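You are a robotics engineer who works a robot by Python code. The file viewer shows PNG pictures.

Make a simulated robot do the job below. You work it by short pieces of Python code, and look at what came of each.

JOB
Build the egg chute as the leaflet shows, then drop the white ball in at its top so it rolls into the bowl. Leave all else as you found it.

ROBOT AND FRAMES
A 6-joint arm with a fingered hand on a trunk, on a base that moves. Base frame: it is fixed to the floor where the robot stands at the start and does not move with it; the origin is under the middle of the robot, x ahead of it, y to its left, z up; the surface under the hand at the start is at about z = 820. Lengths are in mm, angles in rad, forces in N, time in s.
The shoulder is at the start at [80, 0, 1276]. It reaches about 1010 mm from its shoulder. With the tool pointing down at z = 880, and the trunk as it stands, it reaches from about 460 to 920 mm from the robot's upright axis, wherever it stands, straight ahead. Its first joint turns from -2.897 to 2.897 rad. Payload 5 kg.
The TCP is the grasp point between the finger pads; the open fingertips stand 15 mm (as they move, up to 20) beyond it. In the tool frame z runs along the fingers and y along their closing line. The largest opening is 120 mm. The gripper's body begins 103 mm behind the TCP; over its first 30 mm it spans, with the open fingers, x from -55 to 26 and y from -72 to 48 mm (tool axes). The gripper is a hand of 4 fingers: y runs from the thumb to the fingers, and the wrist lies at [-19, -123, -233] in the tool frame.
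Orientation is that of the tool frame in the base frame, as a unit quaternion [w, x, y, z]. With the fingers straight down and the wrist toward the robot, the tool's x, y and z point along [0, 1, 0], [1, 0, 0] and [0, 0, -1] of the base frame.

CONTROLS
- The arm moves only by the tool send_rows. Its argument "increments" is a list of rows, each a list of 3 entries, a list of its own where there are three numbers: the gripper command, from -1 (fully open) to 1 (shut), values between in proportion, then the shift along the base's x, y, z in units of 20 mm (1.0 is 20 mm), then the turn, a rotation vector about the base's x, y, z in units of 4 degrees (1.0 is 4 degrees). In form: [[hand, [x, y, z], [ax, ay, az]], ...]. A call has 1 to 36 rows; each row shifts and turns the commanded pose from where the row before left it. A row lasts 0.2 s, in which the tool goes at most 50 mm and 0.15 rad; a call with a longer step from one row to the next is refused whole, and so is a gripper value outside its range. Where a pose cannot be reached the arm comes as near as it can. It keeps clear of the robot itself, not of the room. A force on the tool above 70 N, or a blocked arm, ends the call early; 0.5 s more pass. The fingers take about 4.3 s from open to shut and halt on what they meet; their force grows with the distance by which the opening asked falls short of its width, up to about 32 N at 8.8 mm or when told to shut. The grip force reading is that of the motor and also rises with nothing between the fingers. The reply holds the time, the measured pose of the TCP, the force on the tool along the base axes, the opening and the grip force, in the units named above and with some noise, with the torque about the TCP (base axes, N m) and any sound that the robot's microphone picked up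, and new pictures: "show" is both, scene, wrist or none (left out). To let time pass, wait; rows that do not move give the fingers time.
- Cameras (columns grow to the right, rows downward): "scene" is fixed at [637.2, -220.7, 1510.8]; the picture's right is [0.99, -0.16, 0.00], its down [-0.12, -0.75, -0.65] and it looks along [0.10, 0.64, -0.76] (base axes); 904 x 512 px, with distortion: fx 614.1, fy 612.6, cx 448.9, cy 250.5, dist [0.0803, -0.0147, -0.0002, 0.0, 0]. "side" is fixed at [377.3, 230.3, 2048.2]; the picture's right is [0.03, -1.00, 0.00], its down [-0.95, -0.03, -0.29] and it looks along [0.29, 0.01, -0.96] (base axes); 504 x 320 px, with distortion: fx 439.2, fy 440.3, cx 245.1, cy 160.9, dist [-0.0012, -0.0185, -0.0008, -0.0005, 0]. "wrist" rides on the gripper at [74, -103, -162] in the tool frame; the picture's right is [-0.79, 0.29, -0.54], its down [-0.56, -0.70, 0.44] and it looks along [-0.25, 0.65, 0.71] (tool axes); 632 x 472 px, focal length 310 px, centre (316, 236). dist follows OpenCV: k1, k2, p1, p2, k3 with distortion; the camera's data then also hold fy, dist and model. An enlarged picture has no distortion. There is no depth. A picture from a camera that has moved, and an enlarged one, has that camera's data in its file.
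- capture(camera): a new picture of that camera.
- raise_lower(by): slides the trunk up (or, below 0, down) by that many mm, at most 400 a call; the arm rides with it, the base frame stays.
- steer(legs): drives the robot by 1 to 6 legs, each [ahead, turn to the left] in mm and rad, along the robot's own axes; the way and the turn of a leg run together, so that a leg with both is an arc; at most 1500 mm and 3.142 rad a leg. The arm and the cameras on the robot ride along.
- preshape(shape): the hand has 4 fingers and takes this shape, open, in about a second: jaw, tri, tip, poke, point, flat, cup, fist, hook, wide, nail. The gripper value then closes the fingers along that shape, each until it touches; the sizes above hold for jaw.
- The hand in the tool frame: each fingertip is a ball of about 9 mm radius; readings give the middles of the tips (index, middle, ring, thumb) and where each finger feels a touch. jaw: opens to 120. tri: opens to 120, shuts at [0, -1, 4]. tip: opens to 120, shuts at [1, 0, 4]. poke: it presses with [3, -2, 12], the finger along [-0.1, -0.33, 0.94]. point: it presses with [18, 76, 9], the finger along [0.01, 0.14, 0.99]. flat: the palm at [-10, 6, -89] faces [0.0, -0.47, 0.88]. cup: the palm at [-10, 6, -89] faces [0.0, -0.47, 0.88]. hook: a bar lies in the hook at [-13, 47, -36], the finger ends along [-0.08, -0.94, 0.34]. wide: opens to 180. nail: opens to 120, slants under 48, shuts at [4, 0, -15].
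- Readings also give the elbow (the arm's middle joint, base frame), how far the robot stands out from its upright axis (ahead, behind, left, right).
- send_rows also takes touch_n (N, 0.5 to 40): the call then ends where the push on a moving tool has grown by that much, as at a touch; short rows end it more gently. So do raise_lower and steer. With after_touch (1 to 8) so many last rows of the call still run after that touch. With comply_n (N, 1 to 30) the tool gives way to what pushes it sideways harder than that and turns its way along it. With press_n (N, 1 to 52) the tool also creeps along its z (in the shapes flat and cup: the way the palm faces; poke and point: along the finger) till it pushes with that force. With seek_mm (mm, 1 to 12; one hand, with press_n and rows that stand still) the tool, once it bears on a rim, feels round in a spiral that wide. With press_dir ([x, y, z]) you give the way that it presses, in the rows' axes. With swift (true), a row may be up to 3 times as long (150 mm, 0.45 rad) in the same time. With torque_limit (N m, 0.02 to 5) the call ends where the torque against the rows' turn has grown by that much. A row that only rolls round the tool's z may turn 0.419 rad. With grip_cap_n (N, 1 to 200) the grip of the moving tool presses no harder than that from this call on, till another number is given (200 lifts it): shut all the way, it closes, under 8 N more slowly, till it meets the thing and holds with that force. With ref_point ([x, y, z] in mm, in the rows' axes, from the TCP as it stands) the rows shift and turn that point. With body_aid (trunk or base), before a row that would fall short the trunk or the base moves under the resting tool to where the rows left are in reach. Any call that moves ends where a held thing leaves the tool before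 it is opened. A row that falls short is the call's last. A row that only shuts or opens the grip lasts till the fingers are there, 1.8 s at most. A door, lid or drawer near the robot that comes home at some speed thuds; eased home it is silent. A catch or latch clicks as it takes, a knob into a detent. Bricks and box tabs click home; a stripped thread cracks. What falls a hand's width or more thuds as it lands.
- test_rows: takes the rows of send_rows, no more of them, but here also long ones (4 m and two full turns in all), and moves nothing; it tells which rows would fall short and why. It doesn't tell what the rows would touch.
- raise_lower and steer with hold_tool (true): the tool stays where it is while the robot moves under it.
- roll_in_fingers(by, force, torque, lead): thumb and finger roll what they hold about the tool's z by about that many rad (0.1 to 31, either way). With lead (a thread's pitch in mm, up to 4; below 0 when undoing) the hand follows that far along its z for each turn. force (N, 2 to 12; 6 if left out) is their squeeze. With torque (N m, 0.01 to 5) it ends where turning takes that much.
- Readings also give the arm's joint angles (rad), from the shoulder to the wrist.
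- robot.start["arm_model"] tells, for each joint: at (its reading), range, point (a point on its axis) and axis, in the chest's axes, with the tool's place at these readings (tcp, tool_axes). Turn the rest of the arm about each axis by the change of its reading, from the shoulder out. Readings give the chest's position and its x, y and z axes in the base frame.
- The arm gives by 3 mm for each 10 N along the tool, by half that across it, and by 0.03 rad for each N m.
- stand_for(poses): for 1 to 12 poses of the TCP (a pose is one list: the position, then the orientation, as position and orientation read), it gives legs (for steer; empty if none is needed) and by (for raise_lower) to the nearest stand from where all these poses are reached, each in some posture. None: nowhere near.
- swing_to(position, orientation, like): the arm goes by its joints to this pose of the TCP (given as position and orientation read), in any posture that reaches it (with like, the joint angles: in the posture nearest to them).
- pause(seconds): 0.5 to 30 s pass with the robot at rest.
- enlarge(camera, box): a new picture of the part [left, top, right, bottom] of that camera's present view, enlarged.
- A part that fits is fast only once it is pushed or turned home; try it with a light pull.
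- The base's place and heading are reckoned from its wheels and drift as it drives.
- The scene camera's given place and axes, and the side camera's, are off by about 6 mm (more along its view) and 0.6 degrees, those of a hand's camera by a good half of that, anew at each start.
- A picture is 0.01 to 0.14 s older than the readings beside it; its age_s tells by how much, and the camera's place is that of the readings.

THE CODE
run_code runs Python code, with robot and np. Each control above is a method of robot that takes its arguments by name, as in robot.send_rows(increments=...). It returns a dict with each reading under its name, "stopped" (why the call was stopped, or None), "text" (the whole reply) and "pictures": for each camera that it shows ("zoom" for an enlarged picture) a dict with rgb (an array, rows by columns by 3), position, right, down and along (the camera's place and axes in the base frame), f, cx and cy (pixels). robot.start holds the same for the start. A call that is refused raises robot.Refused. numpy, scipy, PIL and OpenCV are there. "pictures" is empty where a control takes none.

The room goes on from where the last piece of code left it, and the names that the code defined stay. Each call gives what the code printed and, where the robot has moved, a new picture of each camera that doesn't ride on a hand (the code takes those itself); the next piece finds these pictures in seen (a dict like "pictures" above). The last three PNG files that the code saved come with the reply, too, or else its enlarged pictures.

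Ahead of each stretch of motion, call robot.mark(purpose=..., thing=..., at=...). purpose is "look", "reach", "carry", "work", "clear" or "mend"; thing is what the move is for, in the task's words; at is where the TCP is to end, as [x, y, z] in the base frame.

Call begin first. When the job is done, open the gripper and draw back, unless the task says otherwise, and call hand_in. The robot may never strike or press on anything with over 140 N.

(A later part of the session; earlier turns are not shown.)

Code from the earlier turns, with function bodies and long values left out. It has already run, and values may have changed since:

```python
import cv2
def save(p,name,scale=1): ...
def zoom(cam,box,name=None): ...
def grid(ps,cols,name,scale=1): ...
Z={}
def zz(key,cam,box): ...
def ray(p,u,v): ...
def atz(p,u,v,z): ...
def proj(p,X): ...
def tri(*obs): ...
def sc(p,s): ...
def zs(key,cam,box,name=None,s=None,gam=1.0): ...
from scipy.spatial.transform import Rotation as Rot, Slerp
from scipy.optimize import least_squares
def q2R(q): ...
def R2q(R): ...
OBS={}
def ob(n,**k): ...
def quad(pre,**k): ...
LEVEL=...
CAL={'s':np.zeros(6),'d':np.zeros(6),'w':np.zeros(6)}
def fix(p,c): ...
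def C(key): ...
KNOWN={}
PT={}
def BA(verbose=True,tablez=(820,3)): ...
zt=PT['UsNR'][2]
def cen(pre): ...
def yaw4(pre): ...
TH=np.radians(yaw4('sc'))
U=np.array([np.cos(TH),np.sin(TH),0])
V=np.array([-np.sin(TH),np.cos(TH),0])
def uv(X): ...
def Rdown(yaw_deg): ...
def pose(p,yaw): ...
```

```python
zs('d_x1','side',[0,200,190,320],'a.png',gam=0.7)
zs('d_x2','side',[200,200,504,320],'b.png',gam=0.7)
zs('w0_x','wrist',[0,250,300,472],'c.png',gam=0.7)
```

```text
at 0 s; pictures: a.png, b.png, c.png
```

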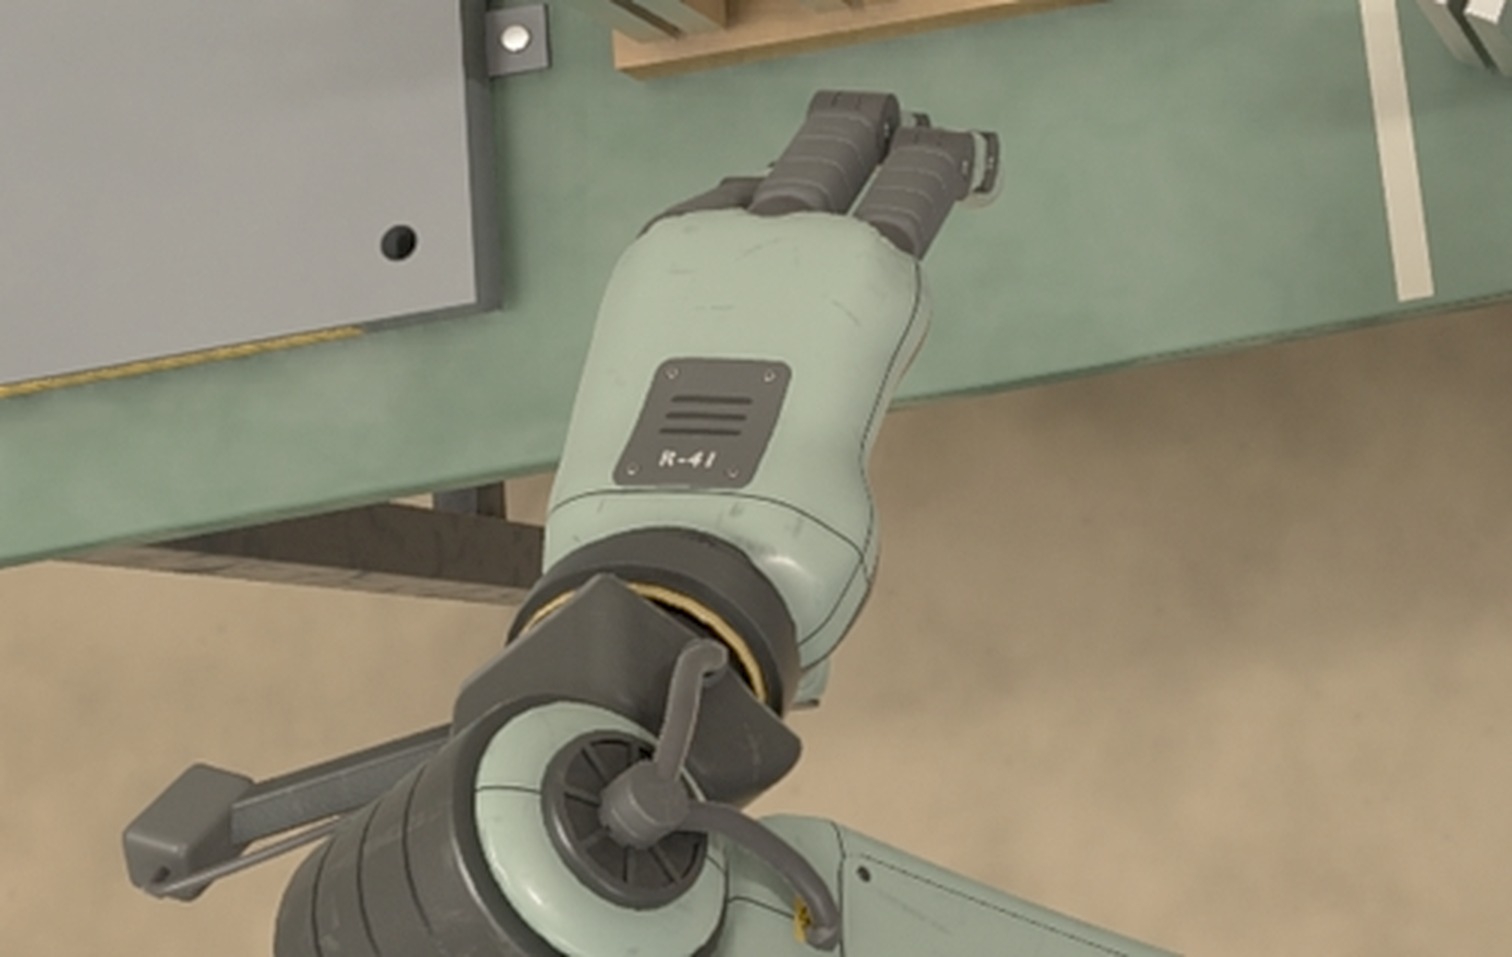

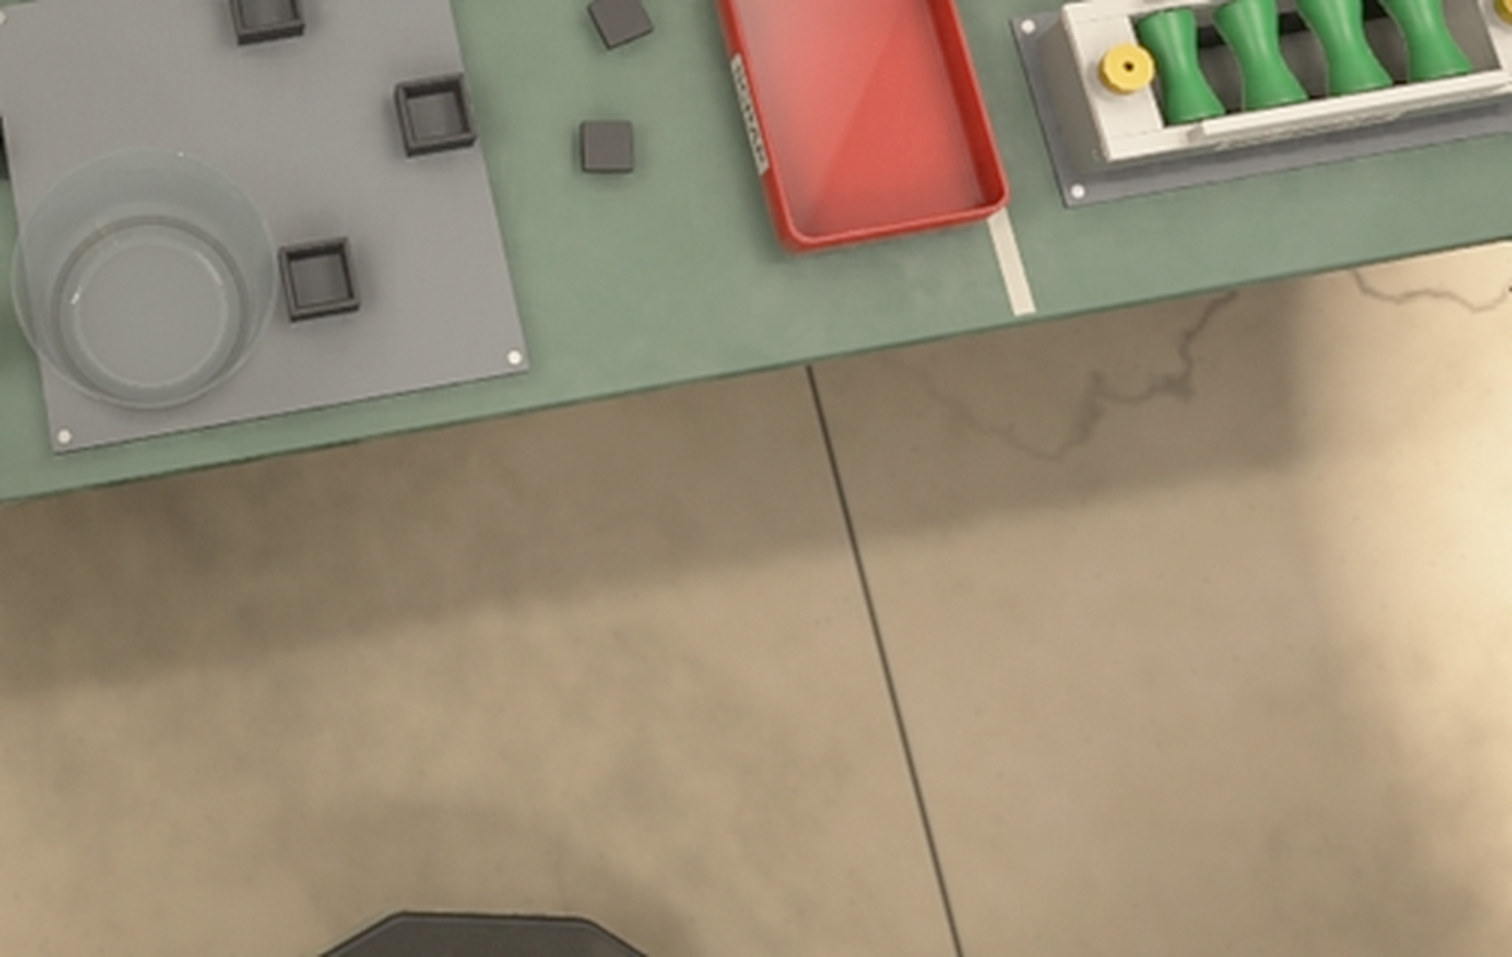

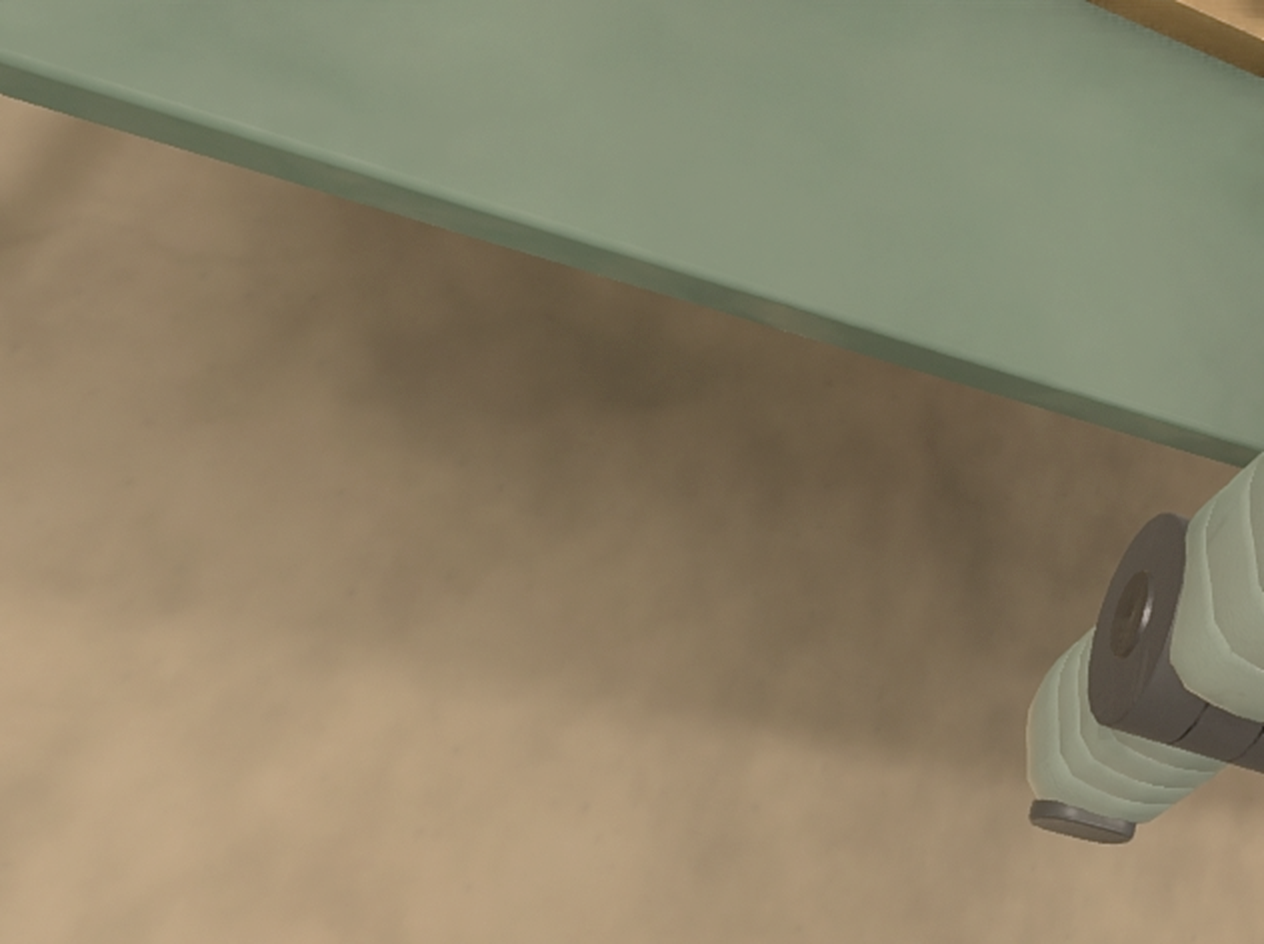

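```python
for z in(0,150,300,450): print(z,'base front',atz(C('d_x2'),400,912,z),atz(C('d_x2'),590,919,z),atz(C('d_x2'),320,955,z))
for z in (0,50): print('foot',uv(atz(C('d_x1'),60,560,z)),uv(atz(C('d_x1'),515,605,z)),uv(atz(C('d_x1'),540,528,z)),uv(atz(C('d_x1'),470,512,z)))
AM=robot.start['arm_model'];JI=[0,1,3,4,5,6]
JP=np.array(AM['point'])[JI];JA=np.array(AM['axis'])[JI];JA/=np.linalg.norm(JA,axis=1)[:,None];J0=np.array(AM['at'])[JI];JR=np.array(AM['range'])[JI]
T0R=np.array(AM['tool_axes']).T;T0p=np.array(AM['tcp'])
WT=T0R.T@(JP[4]-T0p);A7=T0R.T@JA[5];print('wrist in tool',WT,'roll axis',A7)
L1=np.linalg.norm(JP[2]-JP[1]);L2=np.linalg.norm(JP[4]-JP[2]);print(L1,L2)
e0=np.arcsin((JP[2]-JP[1])[2]/L1);f0=np.arcsin((JP[4]-JP[2])[2]/L2);print('elev',e0,f0,f0-e0)
def rv(a,t): return Rot.from_rotvec(a*t).as_matrix()
def fk(q):
    R=np.eye(3);t=np.zeros(3);pts=[]
    for i in range(6):
        pts.append(R@JP[i]+t);Ri=rv(JA[i],q[i]-J0[i]);t=t+R@(JP[i]-Ri@JP[i]);R=R@Ri
    return R@T0p+t,R@T0R,pts
def wrap(a): return (a+np.pi)%(2*np.pi)-np.pi
def sang(a,b,ax):
    a=a-ax*(a@ax);b=b-ax*(b@ax);return np.arctan2(np.cross(a,b)@ax,a@b)
def ik(p,R,sgn=-1):
    # chest frame
    W=p+R@WT;d=W-JP[1];r=np.hypot(d[0],d[1]);D=np.linalg.norm(d)
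    if D>L1+L2-0.5: return None
    d0=JP[4]-JP[1];q1=J0[0]-(np.arctan2(d[1],d[0])-np.arctan2(d0[1],d0[0]))
    b=np.arccos((D*D-L1*L1-L2*L2)/(2*L1*L2));e=np.arctan2(d[2],r)-np.arctan2(L2*np.sin(b),L1+L2*np.cos(b))
    q=np.array([wrap(q1),J0[1]+e-e0,J0[2]+b-(f0-e0),0,0,0])
    R3=rv(JA[0],q[0]-J0[0])@rv(JA[1],q[1]-J0[1])@rv(JA[2],q[2]-J0[2])
    M=R3.T@R@T0R.T;a=M@JA[5]
    q[4]=sgn*np.arccos(np.clip(a@JA[3],-1,1))
    R5=rv(JA[4],q[4]-J0[4]);t4=sang(R5@JA[5],a,JA[3]);q[3]=wrap(J0[3]+t4)
    M6=(rv(JA[3],t4)@R5).T@M;q[5]=wrap(J0[5]+sang(JA[4],M6@JA[4],JA[5]))
    return q
print(ik(T0p,T0R),J0)
def ikw(p,R,st,sgn=-1):
    # st: x,y,heading(rad),chest z
    Rz=rv(np.array([0,0,1.]),st[2]);o=np.array([st[0],st[1],st[3]])
    q=ik(Rz.T@(np.array(p,float)-o),Rz.T@R,sgn)
    if q is None: return None,None
    return q,[Rz@x+o for x in fk(q)[2]]
def margin(q): return -9 if q is None else min(np.min(q-JR[:,0]-np.array([0,0,.2,0,0,0])),np.min(JR[:,1]-q))
TASK={'s':([616,392,905],[-17.2,72.8]),'a':([659,181,913],[11.9,-78.1,101.9]),'l':([686,636,1040],[7.4,97.4]),'c':([827,217,1048],[11.9,-78.1]),'m':([900,986.5,972],[35.5,125.5]),'b':([761,115,980],[11.9,-78.1]),
 'U':([810,970,865],[19.7]),'A':([659,181,960],[11.9]),'Y':([957,645,865],[12.8]),'B':([761,115,1030],[101.9]),'R':([1015,-4,865],[83.4]),'C':([827,217,1100],[11.9]),'o':([728,391,841],[0,30,60])}
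for su in(250,300,350,400):
    print('shoulder u',su)
    for sv in range(-150,701,50):
        S=U*(su-80)+V*sv;out=''
        for k,(p,ys) in TASK.items():
            m=max(margin(ik(rv(np.array([0,0,1.]),-TH)@(np.array(p)-[S[0],S[1],z]),Rdown(y-np.degrees(TH)))) for y in ys for z in range(1110,1561,50))
            out+=k if m>0.03 else '.'
        print('  ',sv,out)
```

```text
0 base front [282.21  62.23   0.  ] [ 281.89 -106.89    0.  ] [243.98 132.72   0.  ]
150 base front [288.75  74.64 150.  ] [288.46 -82.12 150.  ] [253.32 139.98 150.  ]
300 base front [295.29  87.05 300.  ] [295.02 -57.34 300.  ] [262.66 147.24 300.  ]
450 base front [301.83  99.46 450.  ] [301.59 -32.56 450.  ] [271.99 154.49 450.  ]
foot [ 705.   1185.51    0.  ] [634.76 931.15   0.  ] [675.27 914.68   0.  ] [691.25 953.69   0.  ]
foot [ 697.85 1160.28   50.  ] [629.32 912.11  50.  ] [668.84 896.05  50.  ] [684.43 934.1   50.  ]
wrist in tool [ -19.46 -122.96 -233.03] roll axis [-0.   0.6  0.8]
409.0432006524494 342.0994153751216
elev -0.6161948913510354 0.732215753806431 1.3484106451574664
[-1.13  0.86  1.56 -0.64 -2.01  0.72] [-1.13  0.86  1.56 -0.64 -2.01  0.72]
shoulder u 250
   -150 sa.c.b.A.BRCo
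   -100 salc.b.A.B.Co
   -50 salc.b.A.B.Co
   0 salc.b.A.B.Co
   50 salc.b.A.B.Co
   100 salc.b.A...Co
   150 salc.b.AYB.Co
   200 salc.b.AYB.Co
   250 salc.b.AYB.Co
   300 salc.b.AY..Co
   350 salc.bUAY..Co
   400 salc.bUAY..Co
   450 salc.bUAY..Co
   500 salc.bUAY..Co
   550 salcmbUAY..Co
   600 salcmbUAY...o
   650 sal.m.UAY...o
   700 sal.m.UA....o
shoulder u 300
   -150 salc.b.A.BRCo
   -100 salc.b.A.BRCo
   -50 salc.b.A..RCo
   0 salc.b.A...Co
   50 salc.b.AY..Co
   100 salc.b.AY..Co
   150 salc.b.AY..Co
   200 salc.b.AY..Co
   250 salc.b.AY..Co
   300 salc.bUAYB.Co
   350 salc.bUAY..Co
   400 salcmbUAY..Co
   450 salcmbUAY..Co
   500 salcmbUAY..Co
   550 salcmbUAY..Co
   600 salcmbUAY..Co
   650 salcmbUAY...o
   700 sal.m.UAY...o
shoulder u 350
   -150 salc.b.A.BRCo
   -100 salc.b.A.BRCo
   -50 salc.b.A..RCo
   0 salc.b.AY.RCo
   50 salc.b.AY.RCo
   100 salc.b.AY..Co
   150 salc.b.AY..Co
   200 salc.b.AY..Co
   250 salc.bUAY..Co
   300 salc.bUAY..Co
   350 salcmbUAYB.Co
   400 salcmbUAY..Co
   450 salcmbUAY..Co
   500 salcmbUAY..Co
   550 salcmbUAY..Co
   600 salcmbUAY..Co
   650 salcmbUAY..Co
   700 salcmbUAY...o
shoulder u 400
   -150 salc.b.A.BRCo
   -100 salc.b.AY.RCo
   -50 salc.b.AY.RCo
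   0 salc.b.AY.RCo
   50 salc.b.AY.RCo
   100 salc.b.AY.RCo
   150 salc.b.AY.RCo
   200 salc.bUAY..Co
   250 salcmbUAY..Co
   300 salcmbUAY..Co
   350 salcmbUAY..Co
   400 salcmbUAYB.Co
   450 salcmbUAY..Co
   500 salcmbUAY..Co
   550 salcmbUAY..Co
   600 salcmbUAY..Co
   650 salcmbUAY..Co
   700 salcmbUAY...o
at 0 s; pictures: none, as the robot has not moved
```

```python
rimobs=[('s_short',127,780),('s_short',630,368),('s_short',1110,720),('s_short',240,527),('s_short',990,480),('d_short',825,600),('d_short',1344,590),('d_short',1085,341),('d_short',1090,845)]
f=lambda x:[np.linalg.norm(atz(C(k),u,v,x[2])[:2]-x[:2])-x[3] for k,u,v in rimobs]
s=least_squares(f,[640,275,900,78]);print(s.x,uv(s.x[:3]),s.fun);BOWL=s.x
print('ball dia',2*116/Z['s_short']['f']*((PT['ball']-C('s_short')['position'])@C('s_short')['along']))
print(uv(cen('At')),uv(cen('Bt')),uv(cen('Ct')))
robot.mark(purpose='reach',thing='short post',at=[616,392,912])
r=robot.preshape(shape='tri');print(r['text']);print(r.keys())
save(robot.capture(camera='wrist')['pictures']['wrist'],'a.png',2)
zs('s_h0','scene',[130,0,330,110],'b.png')
```

```text
[638.38 277.69 922.77  71.32] [681.99 139.75 922.77] [-0.48  0.55  0.4  -0.47  0.56 -0.17  0.2  -1.18  0.6 ]
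ball dia 40.07471034417475
[682.49  41.16 846.12] [768.01 -44.35 846.11] [853.57  41.15 846.21]
clock: 0.9
position: [457.2, 550.6, 1035.1]
orientation: [0.0, 0.707, 0.708, 0.0]
force: [-0.4, -0.2, 0.1]
wrist_torque: [0.0, -0.03, -0.01]
finger_gap: 118.7
gripper_force: 0.0
shape: tri
fingertips: [[10.9, 67.6, 4.5], [-10.8, 68.7, 4.6], [-32.4, -7.7, -62.6], [-0.3, -69.3, 1.9]]
joint angles: [-1.126, 0.86, 0.0, 1.557, -0.644, -2.011, 0.723]
elbow: [221.8, 298.1, 1039.5]
trunk travel left (down, up): [-555.0, 285.0]
robot x, y, heading: [1.7, -1.8, 0.0]
stands out: [548.0, 296.0, 642.0, 338.0]
chest position: [0.5, 1.3, 1275.6]
chest axes: [[1.0, 0.0, 0.0], [0.0, 1.0, -0.0002], [0.0, 0.0002, 1.0]]
dict_keys(['stopped', 'text', 'clock', 'position', 'orientation', 'force', 'wrist_torque', 'finger_gap', 'gripper_force', 'shape', 'fingertips', 'joint angles', 'elbow', 'trunk travel left (down, up)', 'robot x, y, heading', 'stands out', 'chest position', 'chest axes', 'pictures'])
at 1 s; pictures: scene, side, a.png, b.png
```

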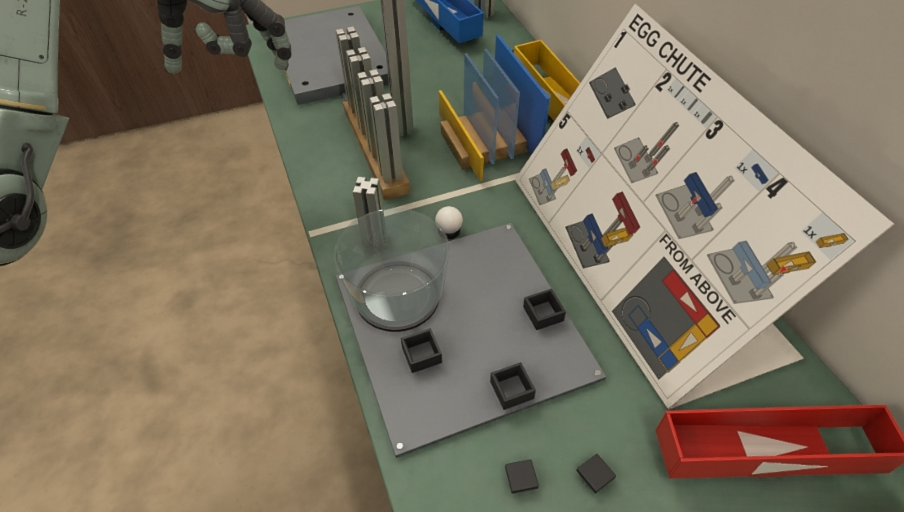

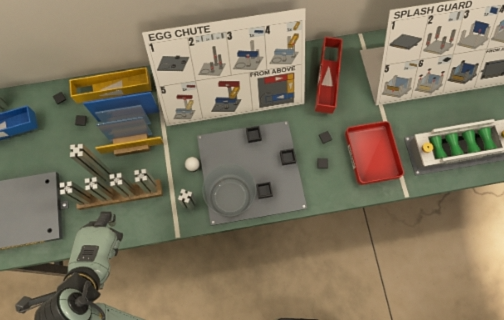

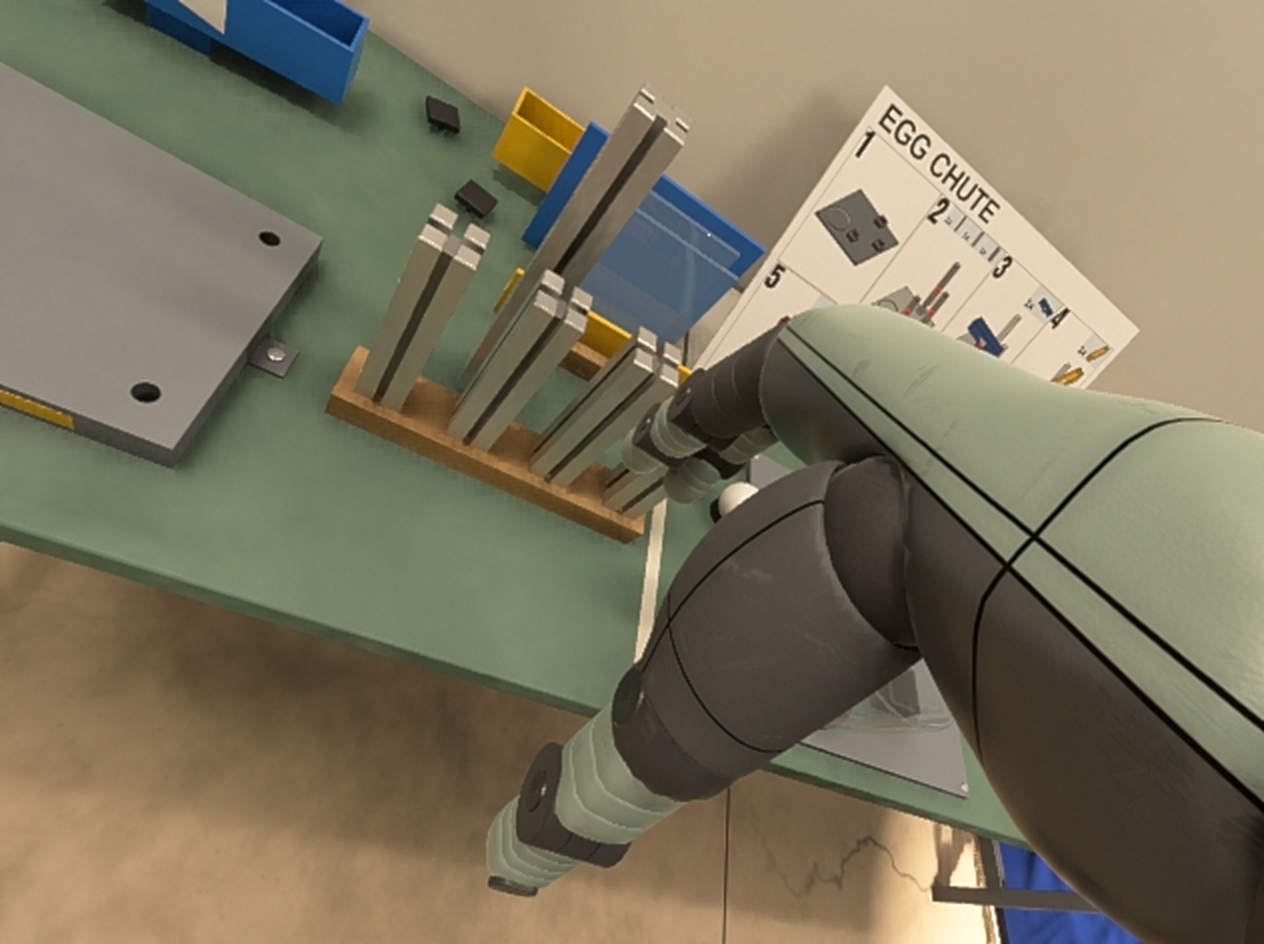

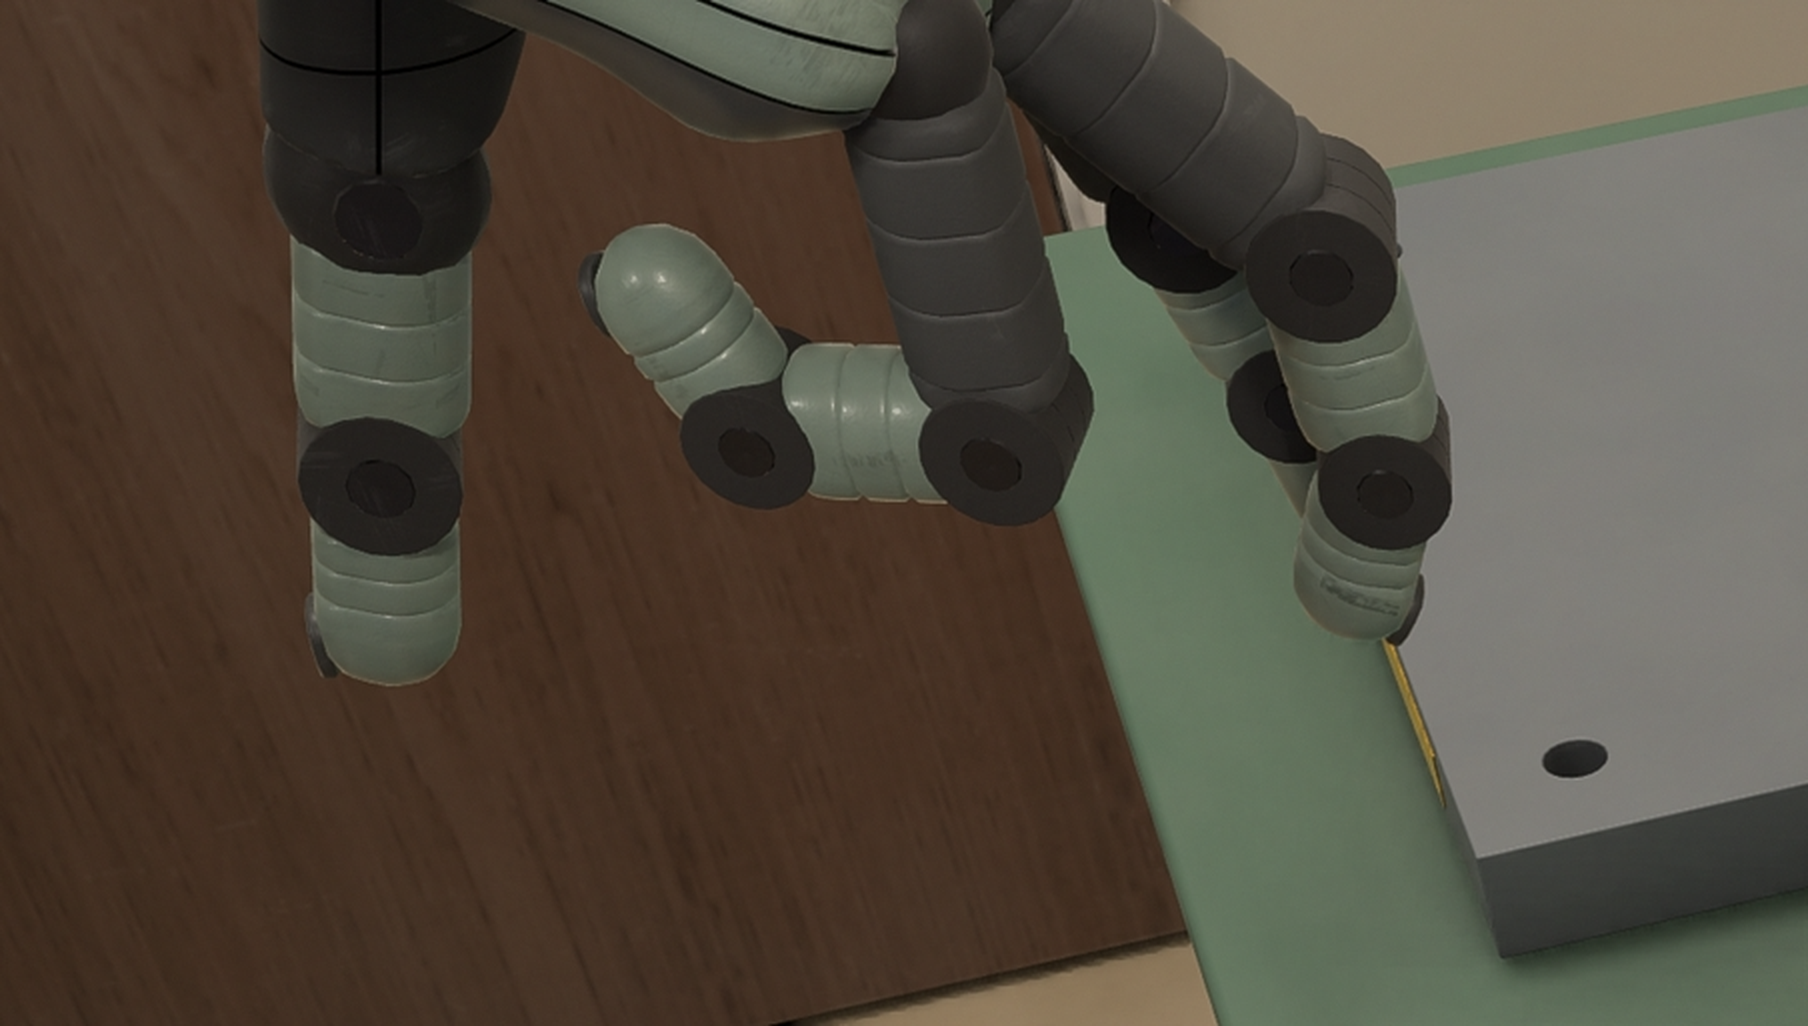

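```python
LAST=r
def cur(): return np.array(LAST['position'],float),q2R(LAST['orientation'])
def tips(r=None):
    r=r or LAST;return np.array(r['position'])+np.array(r['fingertips'])@q2R(r['orientation']).T
t=tips()
for n,i,px in(('t0th',3,(386,612)),('t0ri',2,(660,289)),('t0mi',1,(1359,573))):
    print(proj(C('s_h0'),t[i]),px);ob(n,s_h0=px);KNOWN[n]=(t[i],1.0)
GAP=120.
def g2v(g): return float(np.clip(1-g/60.,-1,1))
def plan(wps,step=32.,rot=0.10,rad=60.,start=None,ease=2):
    # wps: list of (pos,R,gap); rounded corners, eased ends
    p0,R0=cur() if start is None else start[:2]
    P=[p0]+[np.array(w[0],float) for w in wps];Rs=[R0]+[w[1] for w in wps];G=[GAP if start is None else start[2]]+[w[2] for w in wps]
    n=len(P);sl=Slerp(np.arange(n),Rot.from_matrix(Rs));Q=[np.append(P[i],i) for i in range(n)]
    Ls=[max(np.linalg.norm(P[i+1]-P[i]),1e-6) for i in range(n-1)]
    pts=[Q[0]];tt=np.linspace(0,1,30)[1:,None]
    for i in range(1,n-1):
        a=Q[i]+(Q[i-1]-Q[i])*min(rad/Ls[i-1],.5);b=Q[i]+(Q[i+1]-Q[i])*min(rad/Ls[i],.5)
        pts+=list(pts[-1]*(1-tt)+a*tt);pts+=list(a*(1-tt)**2+2*Q[i]*tt*(1-tt)+b*tt**2)
    pts+=list(pts[-1]*(1-tt)+Q[-1]*tt);pts=np.array(pts);pts[:,3]=np.clip(pts[:,3],0,n-1)
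    Rr=sl(pts[:,3]);c=np.maximum(np.linalg.norm(np.diff(pts[:,:3],axis=0),axis=1)/step,(Rr[1:]*Rr[:-1].inv()).magnitude()/rot)+1e-9
    c=np.concatenate([[0],np.cumsum(c)]);N=max(int(np.ceil(c[-1]))+ease,1)
    w=np.minimum(1,np.minimum(np.arange(1,N+1),np.arange(N,0,-1))/(ease+1));s=np.cumsum(w)/w.sum()*c[-1]
    X=np.stack([np.interp(s,c,pts[:,k]) for k in range(4)],1)
    return [(p0,R0,G[0])]+[(x[:3],sl(min(x[3],n-1)).as_matrix(),float(np.interp(x[3],np.arange(n),G))) for x in X]
def rows_of(tr):
    return [[g2v(b[2]),[float(x) for x in (b[0]-a[0])/20],[float(x) for x in Rot.from_matrix(b[1]@a[1].T).as_rotvec()/np.radians(4)]] for a,b in zip(tr[:-1],tr[1:])]
def show(r):
    R=q2R(r['orientation'])
    print('t',r['clock'],'pos',r['position'],'yaw %.2f'%np.degrees(np.arctan2(R[1,1],R[0,1])),'z',np.round(R[:,2],3).tolist(),'F',r['force'],'T',r['wrist_torque'],'gap',r['finger_gap'],'gf',r['gripper_force'],'stop',r['stopped'])
    std=('clock','position','orientation','force','wrist_torque','finger_gap','gripper_force','shape','fingertips','joint angles','elbow','trunk travel left (down, up)','robot x, y, heading','stands out','chest position','chest axes')
    for l in r['text'].split('\n'):
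        if l.split(':')[0] not in std: print('   ',l)
def send(rows,**k):
    global LAST,GAP
    for i in range(0,len(rows),36):
        LAST=robot.send_rows(increments=rows[i:i+36],**k);GAP=(1-rows[i:i+36][-1][0])*60;show(LAST)
        if LAST['stopped']: break
    return LAST
def go(wps,step=32.,rot=0.10,rad=60.,ease=2,**k): return send(rows_of(plan(wps,step,rot,rad,ease=ease)),**k)
def stand():
    c=LAST['chest position'];a=LAST['chest axes'][0];return [c[0],c[1],np.arctan2(a[1],a[0]),c[2]]
def check(tr,st=None,every=3):
    st=st or stand()
    for i,(p,R,g) in enumerate(tr):
        q,pts=ikw(p,R,st)
        if i%every==0 or i==len(tr)-1 or margin(q)<0.02: print(i,p,q,'m %.2f'%margin(q),'elbow',None if q is None else uv(pts[2]))
BA()
P1=cen('P1');print(P1,yaw4('P1'))
wp=[([545,415,1005],Rdown(-12),75),([P1[0],P1[1],958],Rdown(yaw4('P1')),56)]
tr=plan(wp);check(tr);print(robot.test_rows(increments=rows_of(tr))['text'])
```

```text
[[394.02 605.86]] (386, 612)
[[673.64 276.35]] (660, 289)
[[1361.04  568.68]] (1359, 573)
{'s': array([-1.66,  1.62,  4.84, -5.75, -7.11,  4.45]), 'd': array([-2.39,  3.58, -4.37, -1.69,  4.1 , -0.38]), 'w': array([ 1.89, -3.5 ,  0.42, -0.86,  0.13, -6.86])}
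sd [2.27 1.48 3.36 1.09 2.1  2.27 2.25 2.11 3.81 1.84 1.82 2.49 1.93 0.86 1.13 2.01 2.01 2.   1.32 1.99 1.69]
d_left rms 1.2 []
d_long rms 0.8 []
d_red rms 1.0 []
d_short rms 1.3 []
d_sock rms 0.9 []
d_yel rms 1.3 []
s_h0 rms 0.4 []
s_long rms 0.8 []
s_near rms 0.2 []
s_red rms 0.5 []
s_short rms 0.7 []
s_sock rms 0.7 []
s_top rms 1.2 []
w0 rms 0.1 []
w0_long rms 1.3 []
w0_pl rms 0.2 []
w0_top rms 0.8 []
[616.93 392.87 929.02] -17.184555355617718
0 [ 457.2  550.6 1035.1] [-1.12  0.86  1.56 -0.64 -2.01  0.72] m -0.00 elbow [ 282.03  248.97 1039.01]
1 [ 462.73  542.06 1033.2 ] [-1.11  0.85  1.58 -0.64 -2.02  0.72] m -0.01 elbow [ 283.98  244.31 1035.55]
2 [ 473.79  524.98 1029.41] [-1.08  0.83  1.61 -0.65 -2.02  0.71] m -0.02 elbow [ 287.85  234.9  1028.97]
3 [ 490.38  499.35 1023.72] [-1.04  0.8   1.65 -0.65 -2.03  0.7 ] m -0.03 elbow [ 293.5   220.64 1019.92]
4 [ 506.97  473.73 1018.04] [-1.    0.77  1.68 -0.65 -2.04  0.69] m -0.03 elbow [ 298.97  206.21 1011.78]
5 [ 524.1   448.6  1011.83] [-0.95  0.75  1.71 -0.65 -2.04  0.68] m -0.03 elbow [ 304.38  191.8  1004.72]
6 [ 543.92  426.5  1002.9 ] [-0.91  0.74  1.71 -0.65 -2.03  0.7 ] m -0.02 elbow [310.3  178.23 999.71]
7 [566.81 409.87 990.35] [-0.86  0.72  1.69 -0.63 -1.99  0.71] m 0.01 elbow [316.43 164.84 995.86]
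9 [608.53 395.45 963.48] [-0.79  0.73  1.58 -0.6  -1.9   0.76] m 0.10 elbow [328.22 149.52 996.67]
10 [616.93 392.87 958.  ] [-0.78  0.73  1.56 -0.59 -1.89  0.78] m 0.12 elbow [330.81 146.91 997.46]
would fall short: row 2, 3, 5 (row 2: joint 5 at its end (1 is at the shoulder); short by 11.0 mm and 0.017 rad; another posture of the arm reaches the last pose; with body_aid the robot looks for a place from which the rows are in reach)
fingertips at the last pose, as now bent (base frame): [[684.0, 383.0, 954.0], [679.0, 362.0, 953.0], [599.0, 364.0, 1021.0], [549.0, 413.0, 956.0]]
at 1 s; pictures: scene, side
```

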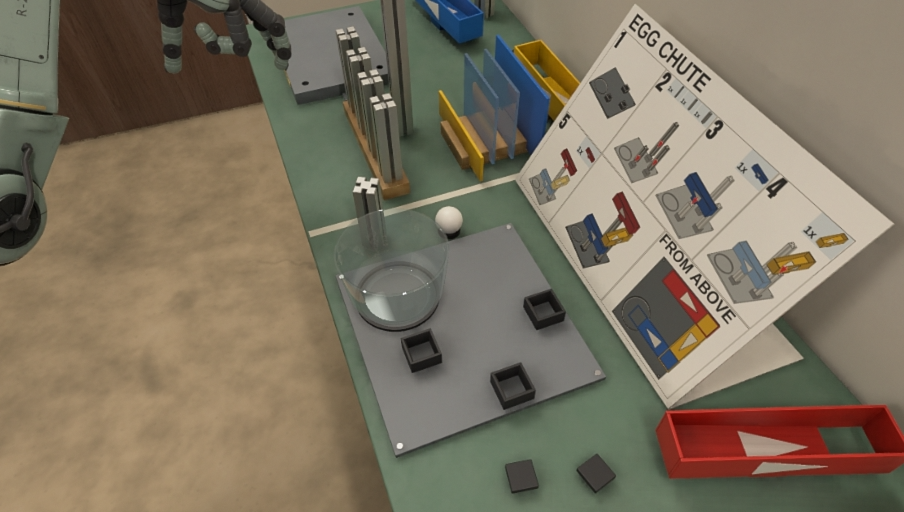

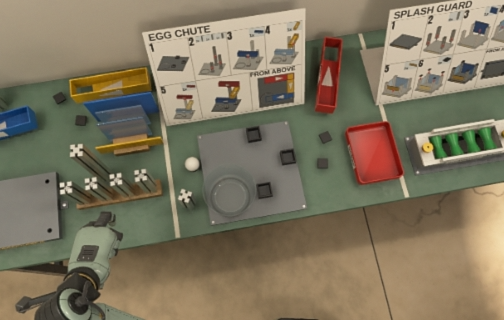

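```python
def Rh(yaw,pitch=0,lean=0):
    # pitch>0: fingers point forward (along y); lean>0: fingers point toward tool +x
    return Rdown(yaw)@rv(np.array([0,1.,0]),np.radians(lean))@rv(np.array([1.,0,0]),-np.radians(pitch))
wp=[([545,418,975],Rh(-12,2),75),([P1[0],P1[1],958],Rdown(yaw4('P1')),56)]
tr=plan(wp);check(tr);t=robot.test_rows(increments=rows_of(tr))['text'];print(t)
def tipview(key,cam,name,half=70,extra=None,gam=0.8):
    c=proj(C(cam[0]=='s' and cam=='scene' and 's0' or 'd0'),cur()[0]-[0,0,10])[0]
    zs(key,cam,[float(c[0]-half),float(c[1]-half*.56),float(c[0]+half),float(c[1]+half*.56)])
    overlay(key,name,list(tips())+(extra or []),gam=gam)
def overlay(key,name,pts=(),lines=(),gam=0.8):
    im=(255*(Z[key]['rgb']/255.)**gam).astype(np.uint8).copy();cam=C(key)
    for X in pts:
        u,v=proj(cam,X)[0];print(key,np.array(X),'->',round(u),round(v))
        cv2.drawMarker(im,(int(round(u)),int(round(v))),(255,0,0),cv2.MARKER_CROSS,12,1)
    for L in lines:
        cv2.polylines(im,[np.round(proj(cam,L)).astype(np.int32)],False,(0,255,255),1,cv2.LINE_AA)
    if name: save(im,name)
    return im
if 'would fall short' not in t:
    send(rows_of(tr));print(LAST['fingertips'],LAST['chest position'])
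    tipview('s_h1','scene','a.png',90)
    Z['w1']=sc(robot.capture(camera='wrist')['pictures']['wrist'],2);save(Z['w1'],'b.png')
    zs('w1_z','wrist',[200,190,400,380],'c.png')
```

```text
0 [ 457.2  550.6 1035.1] [-1.12  0.86  1.56 -0.64 -2.01  0.72] m -0.00 elbow [ 282.03  248.97 1039.01]
1 [ 462.47  542.64 1031.49] [-1.11  0.85  1.57 -0.65 -2.01  0.72] m -0.00 elbow [ 283.14  244.06 1034.56]
2 [ 473.01  526.72 1024.28] [-1.09  0.82  1.6  -0.65 -2.01  0.72] m -0.00 elbow [ 285.22  234.16 1026.02]
3 [ 488.82  502.85 1013.46] [-1.05  0.78  1.64 -0.66 -2.01  0.71] m -0.00 elbow [ 287.98  219.15 1014.04]
4 [ 504.63  478.97 1002.64] [-1.01  0.75  1.68 -0.66 -2.    0.71] m 0.01 elbow [ 290.31  204.03 1003.02]
5 [520.66 455.24 991.85] [-0.97  0.71  1.7  -0.66 -1.99  0.71] m 0.02 elbow [292.35 189.01 993.1 ]
6 [539.21 433.24 981.47] [-0.93  0.69  1.71 -0.66 -1.97  0.73] m 0.03 elbow [295.57 175.45 986.14]
9 [607.52 396.16 960.22] [-0.8   0.72  1.58 -0.6  -1.9   0.77] m 0.11 elbow [325.94 149.27 994.49]
10 [616.93 392.87 958.  ] [-0.78  0.73  1.56 -0.59 -1.89  0.78] m 0.12 elbow [330.81 146.91 997.46]
every row is in reach
fingertips at the last pose, as now bent (base frame): [[684.0, 383.0, 954.0], [678.0, 362.0, 953.0], [598.0, 363.0, 1021.0], [549.0, 413.0, 956.0]]
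t 3.4 pos [615.8, 394.0, 957.0] yaw -17.25 z [-0.004, -0.005, -1.0] F [0.3, 0.0, -0.5] T [-0.02, 0.03, 0.03] gap 59.0 gf 0.0 stop None
    joints allow a turn about the tool's z of: [0.349, -2.618]
[[10.6, 37.4, 5.1], [-11.8, 36.6, 5.1], [-33.8, -8.2, -64.7], [0.6, -40.0, 3.9]] [0.6, 1.2, 1275.6]
s_h1 [654.64 393.01 951.76] -> 1193 456
s_h1 [647.24 371.85 951.9 ] -> 1152 572
s_h1 [ 598.18  364.49 1021.92] -> 698 233
s_h1 [577.76 406.41 953.17] -> 598 447
at 3 s; pictures: scene, side, a.png, b.png, c.png
```

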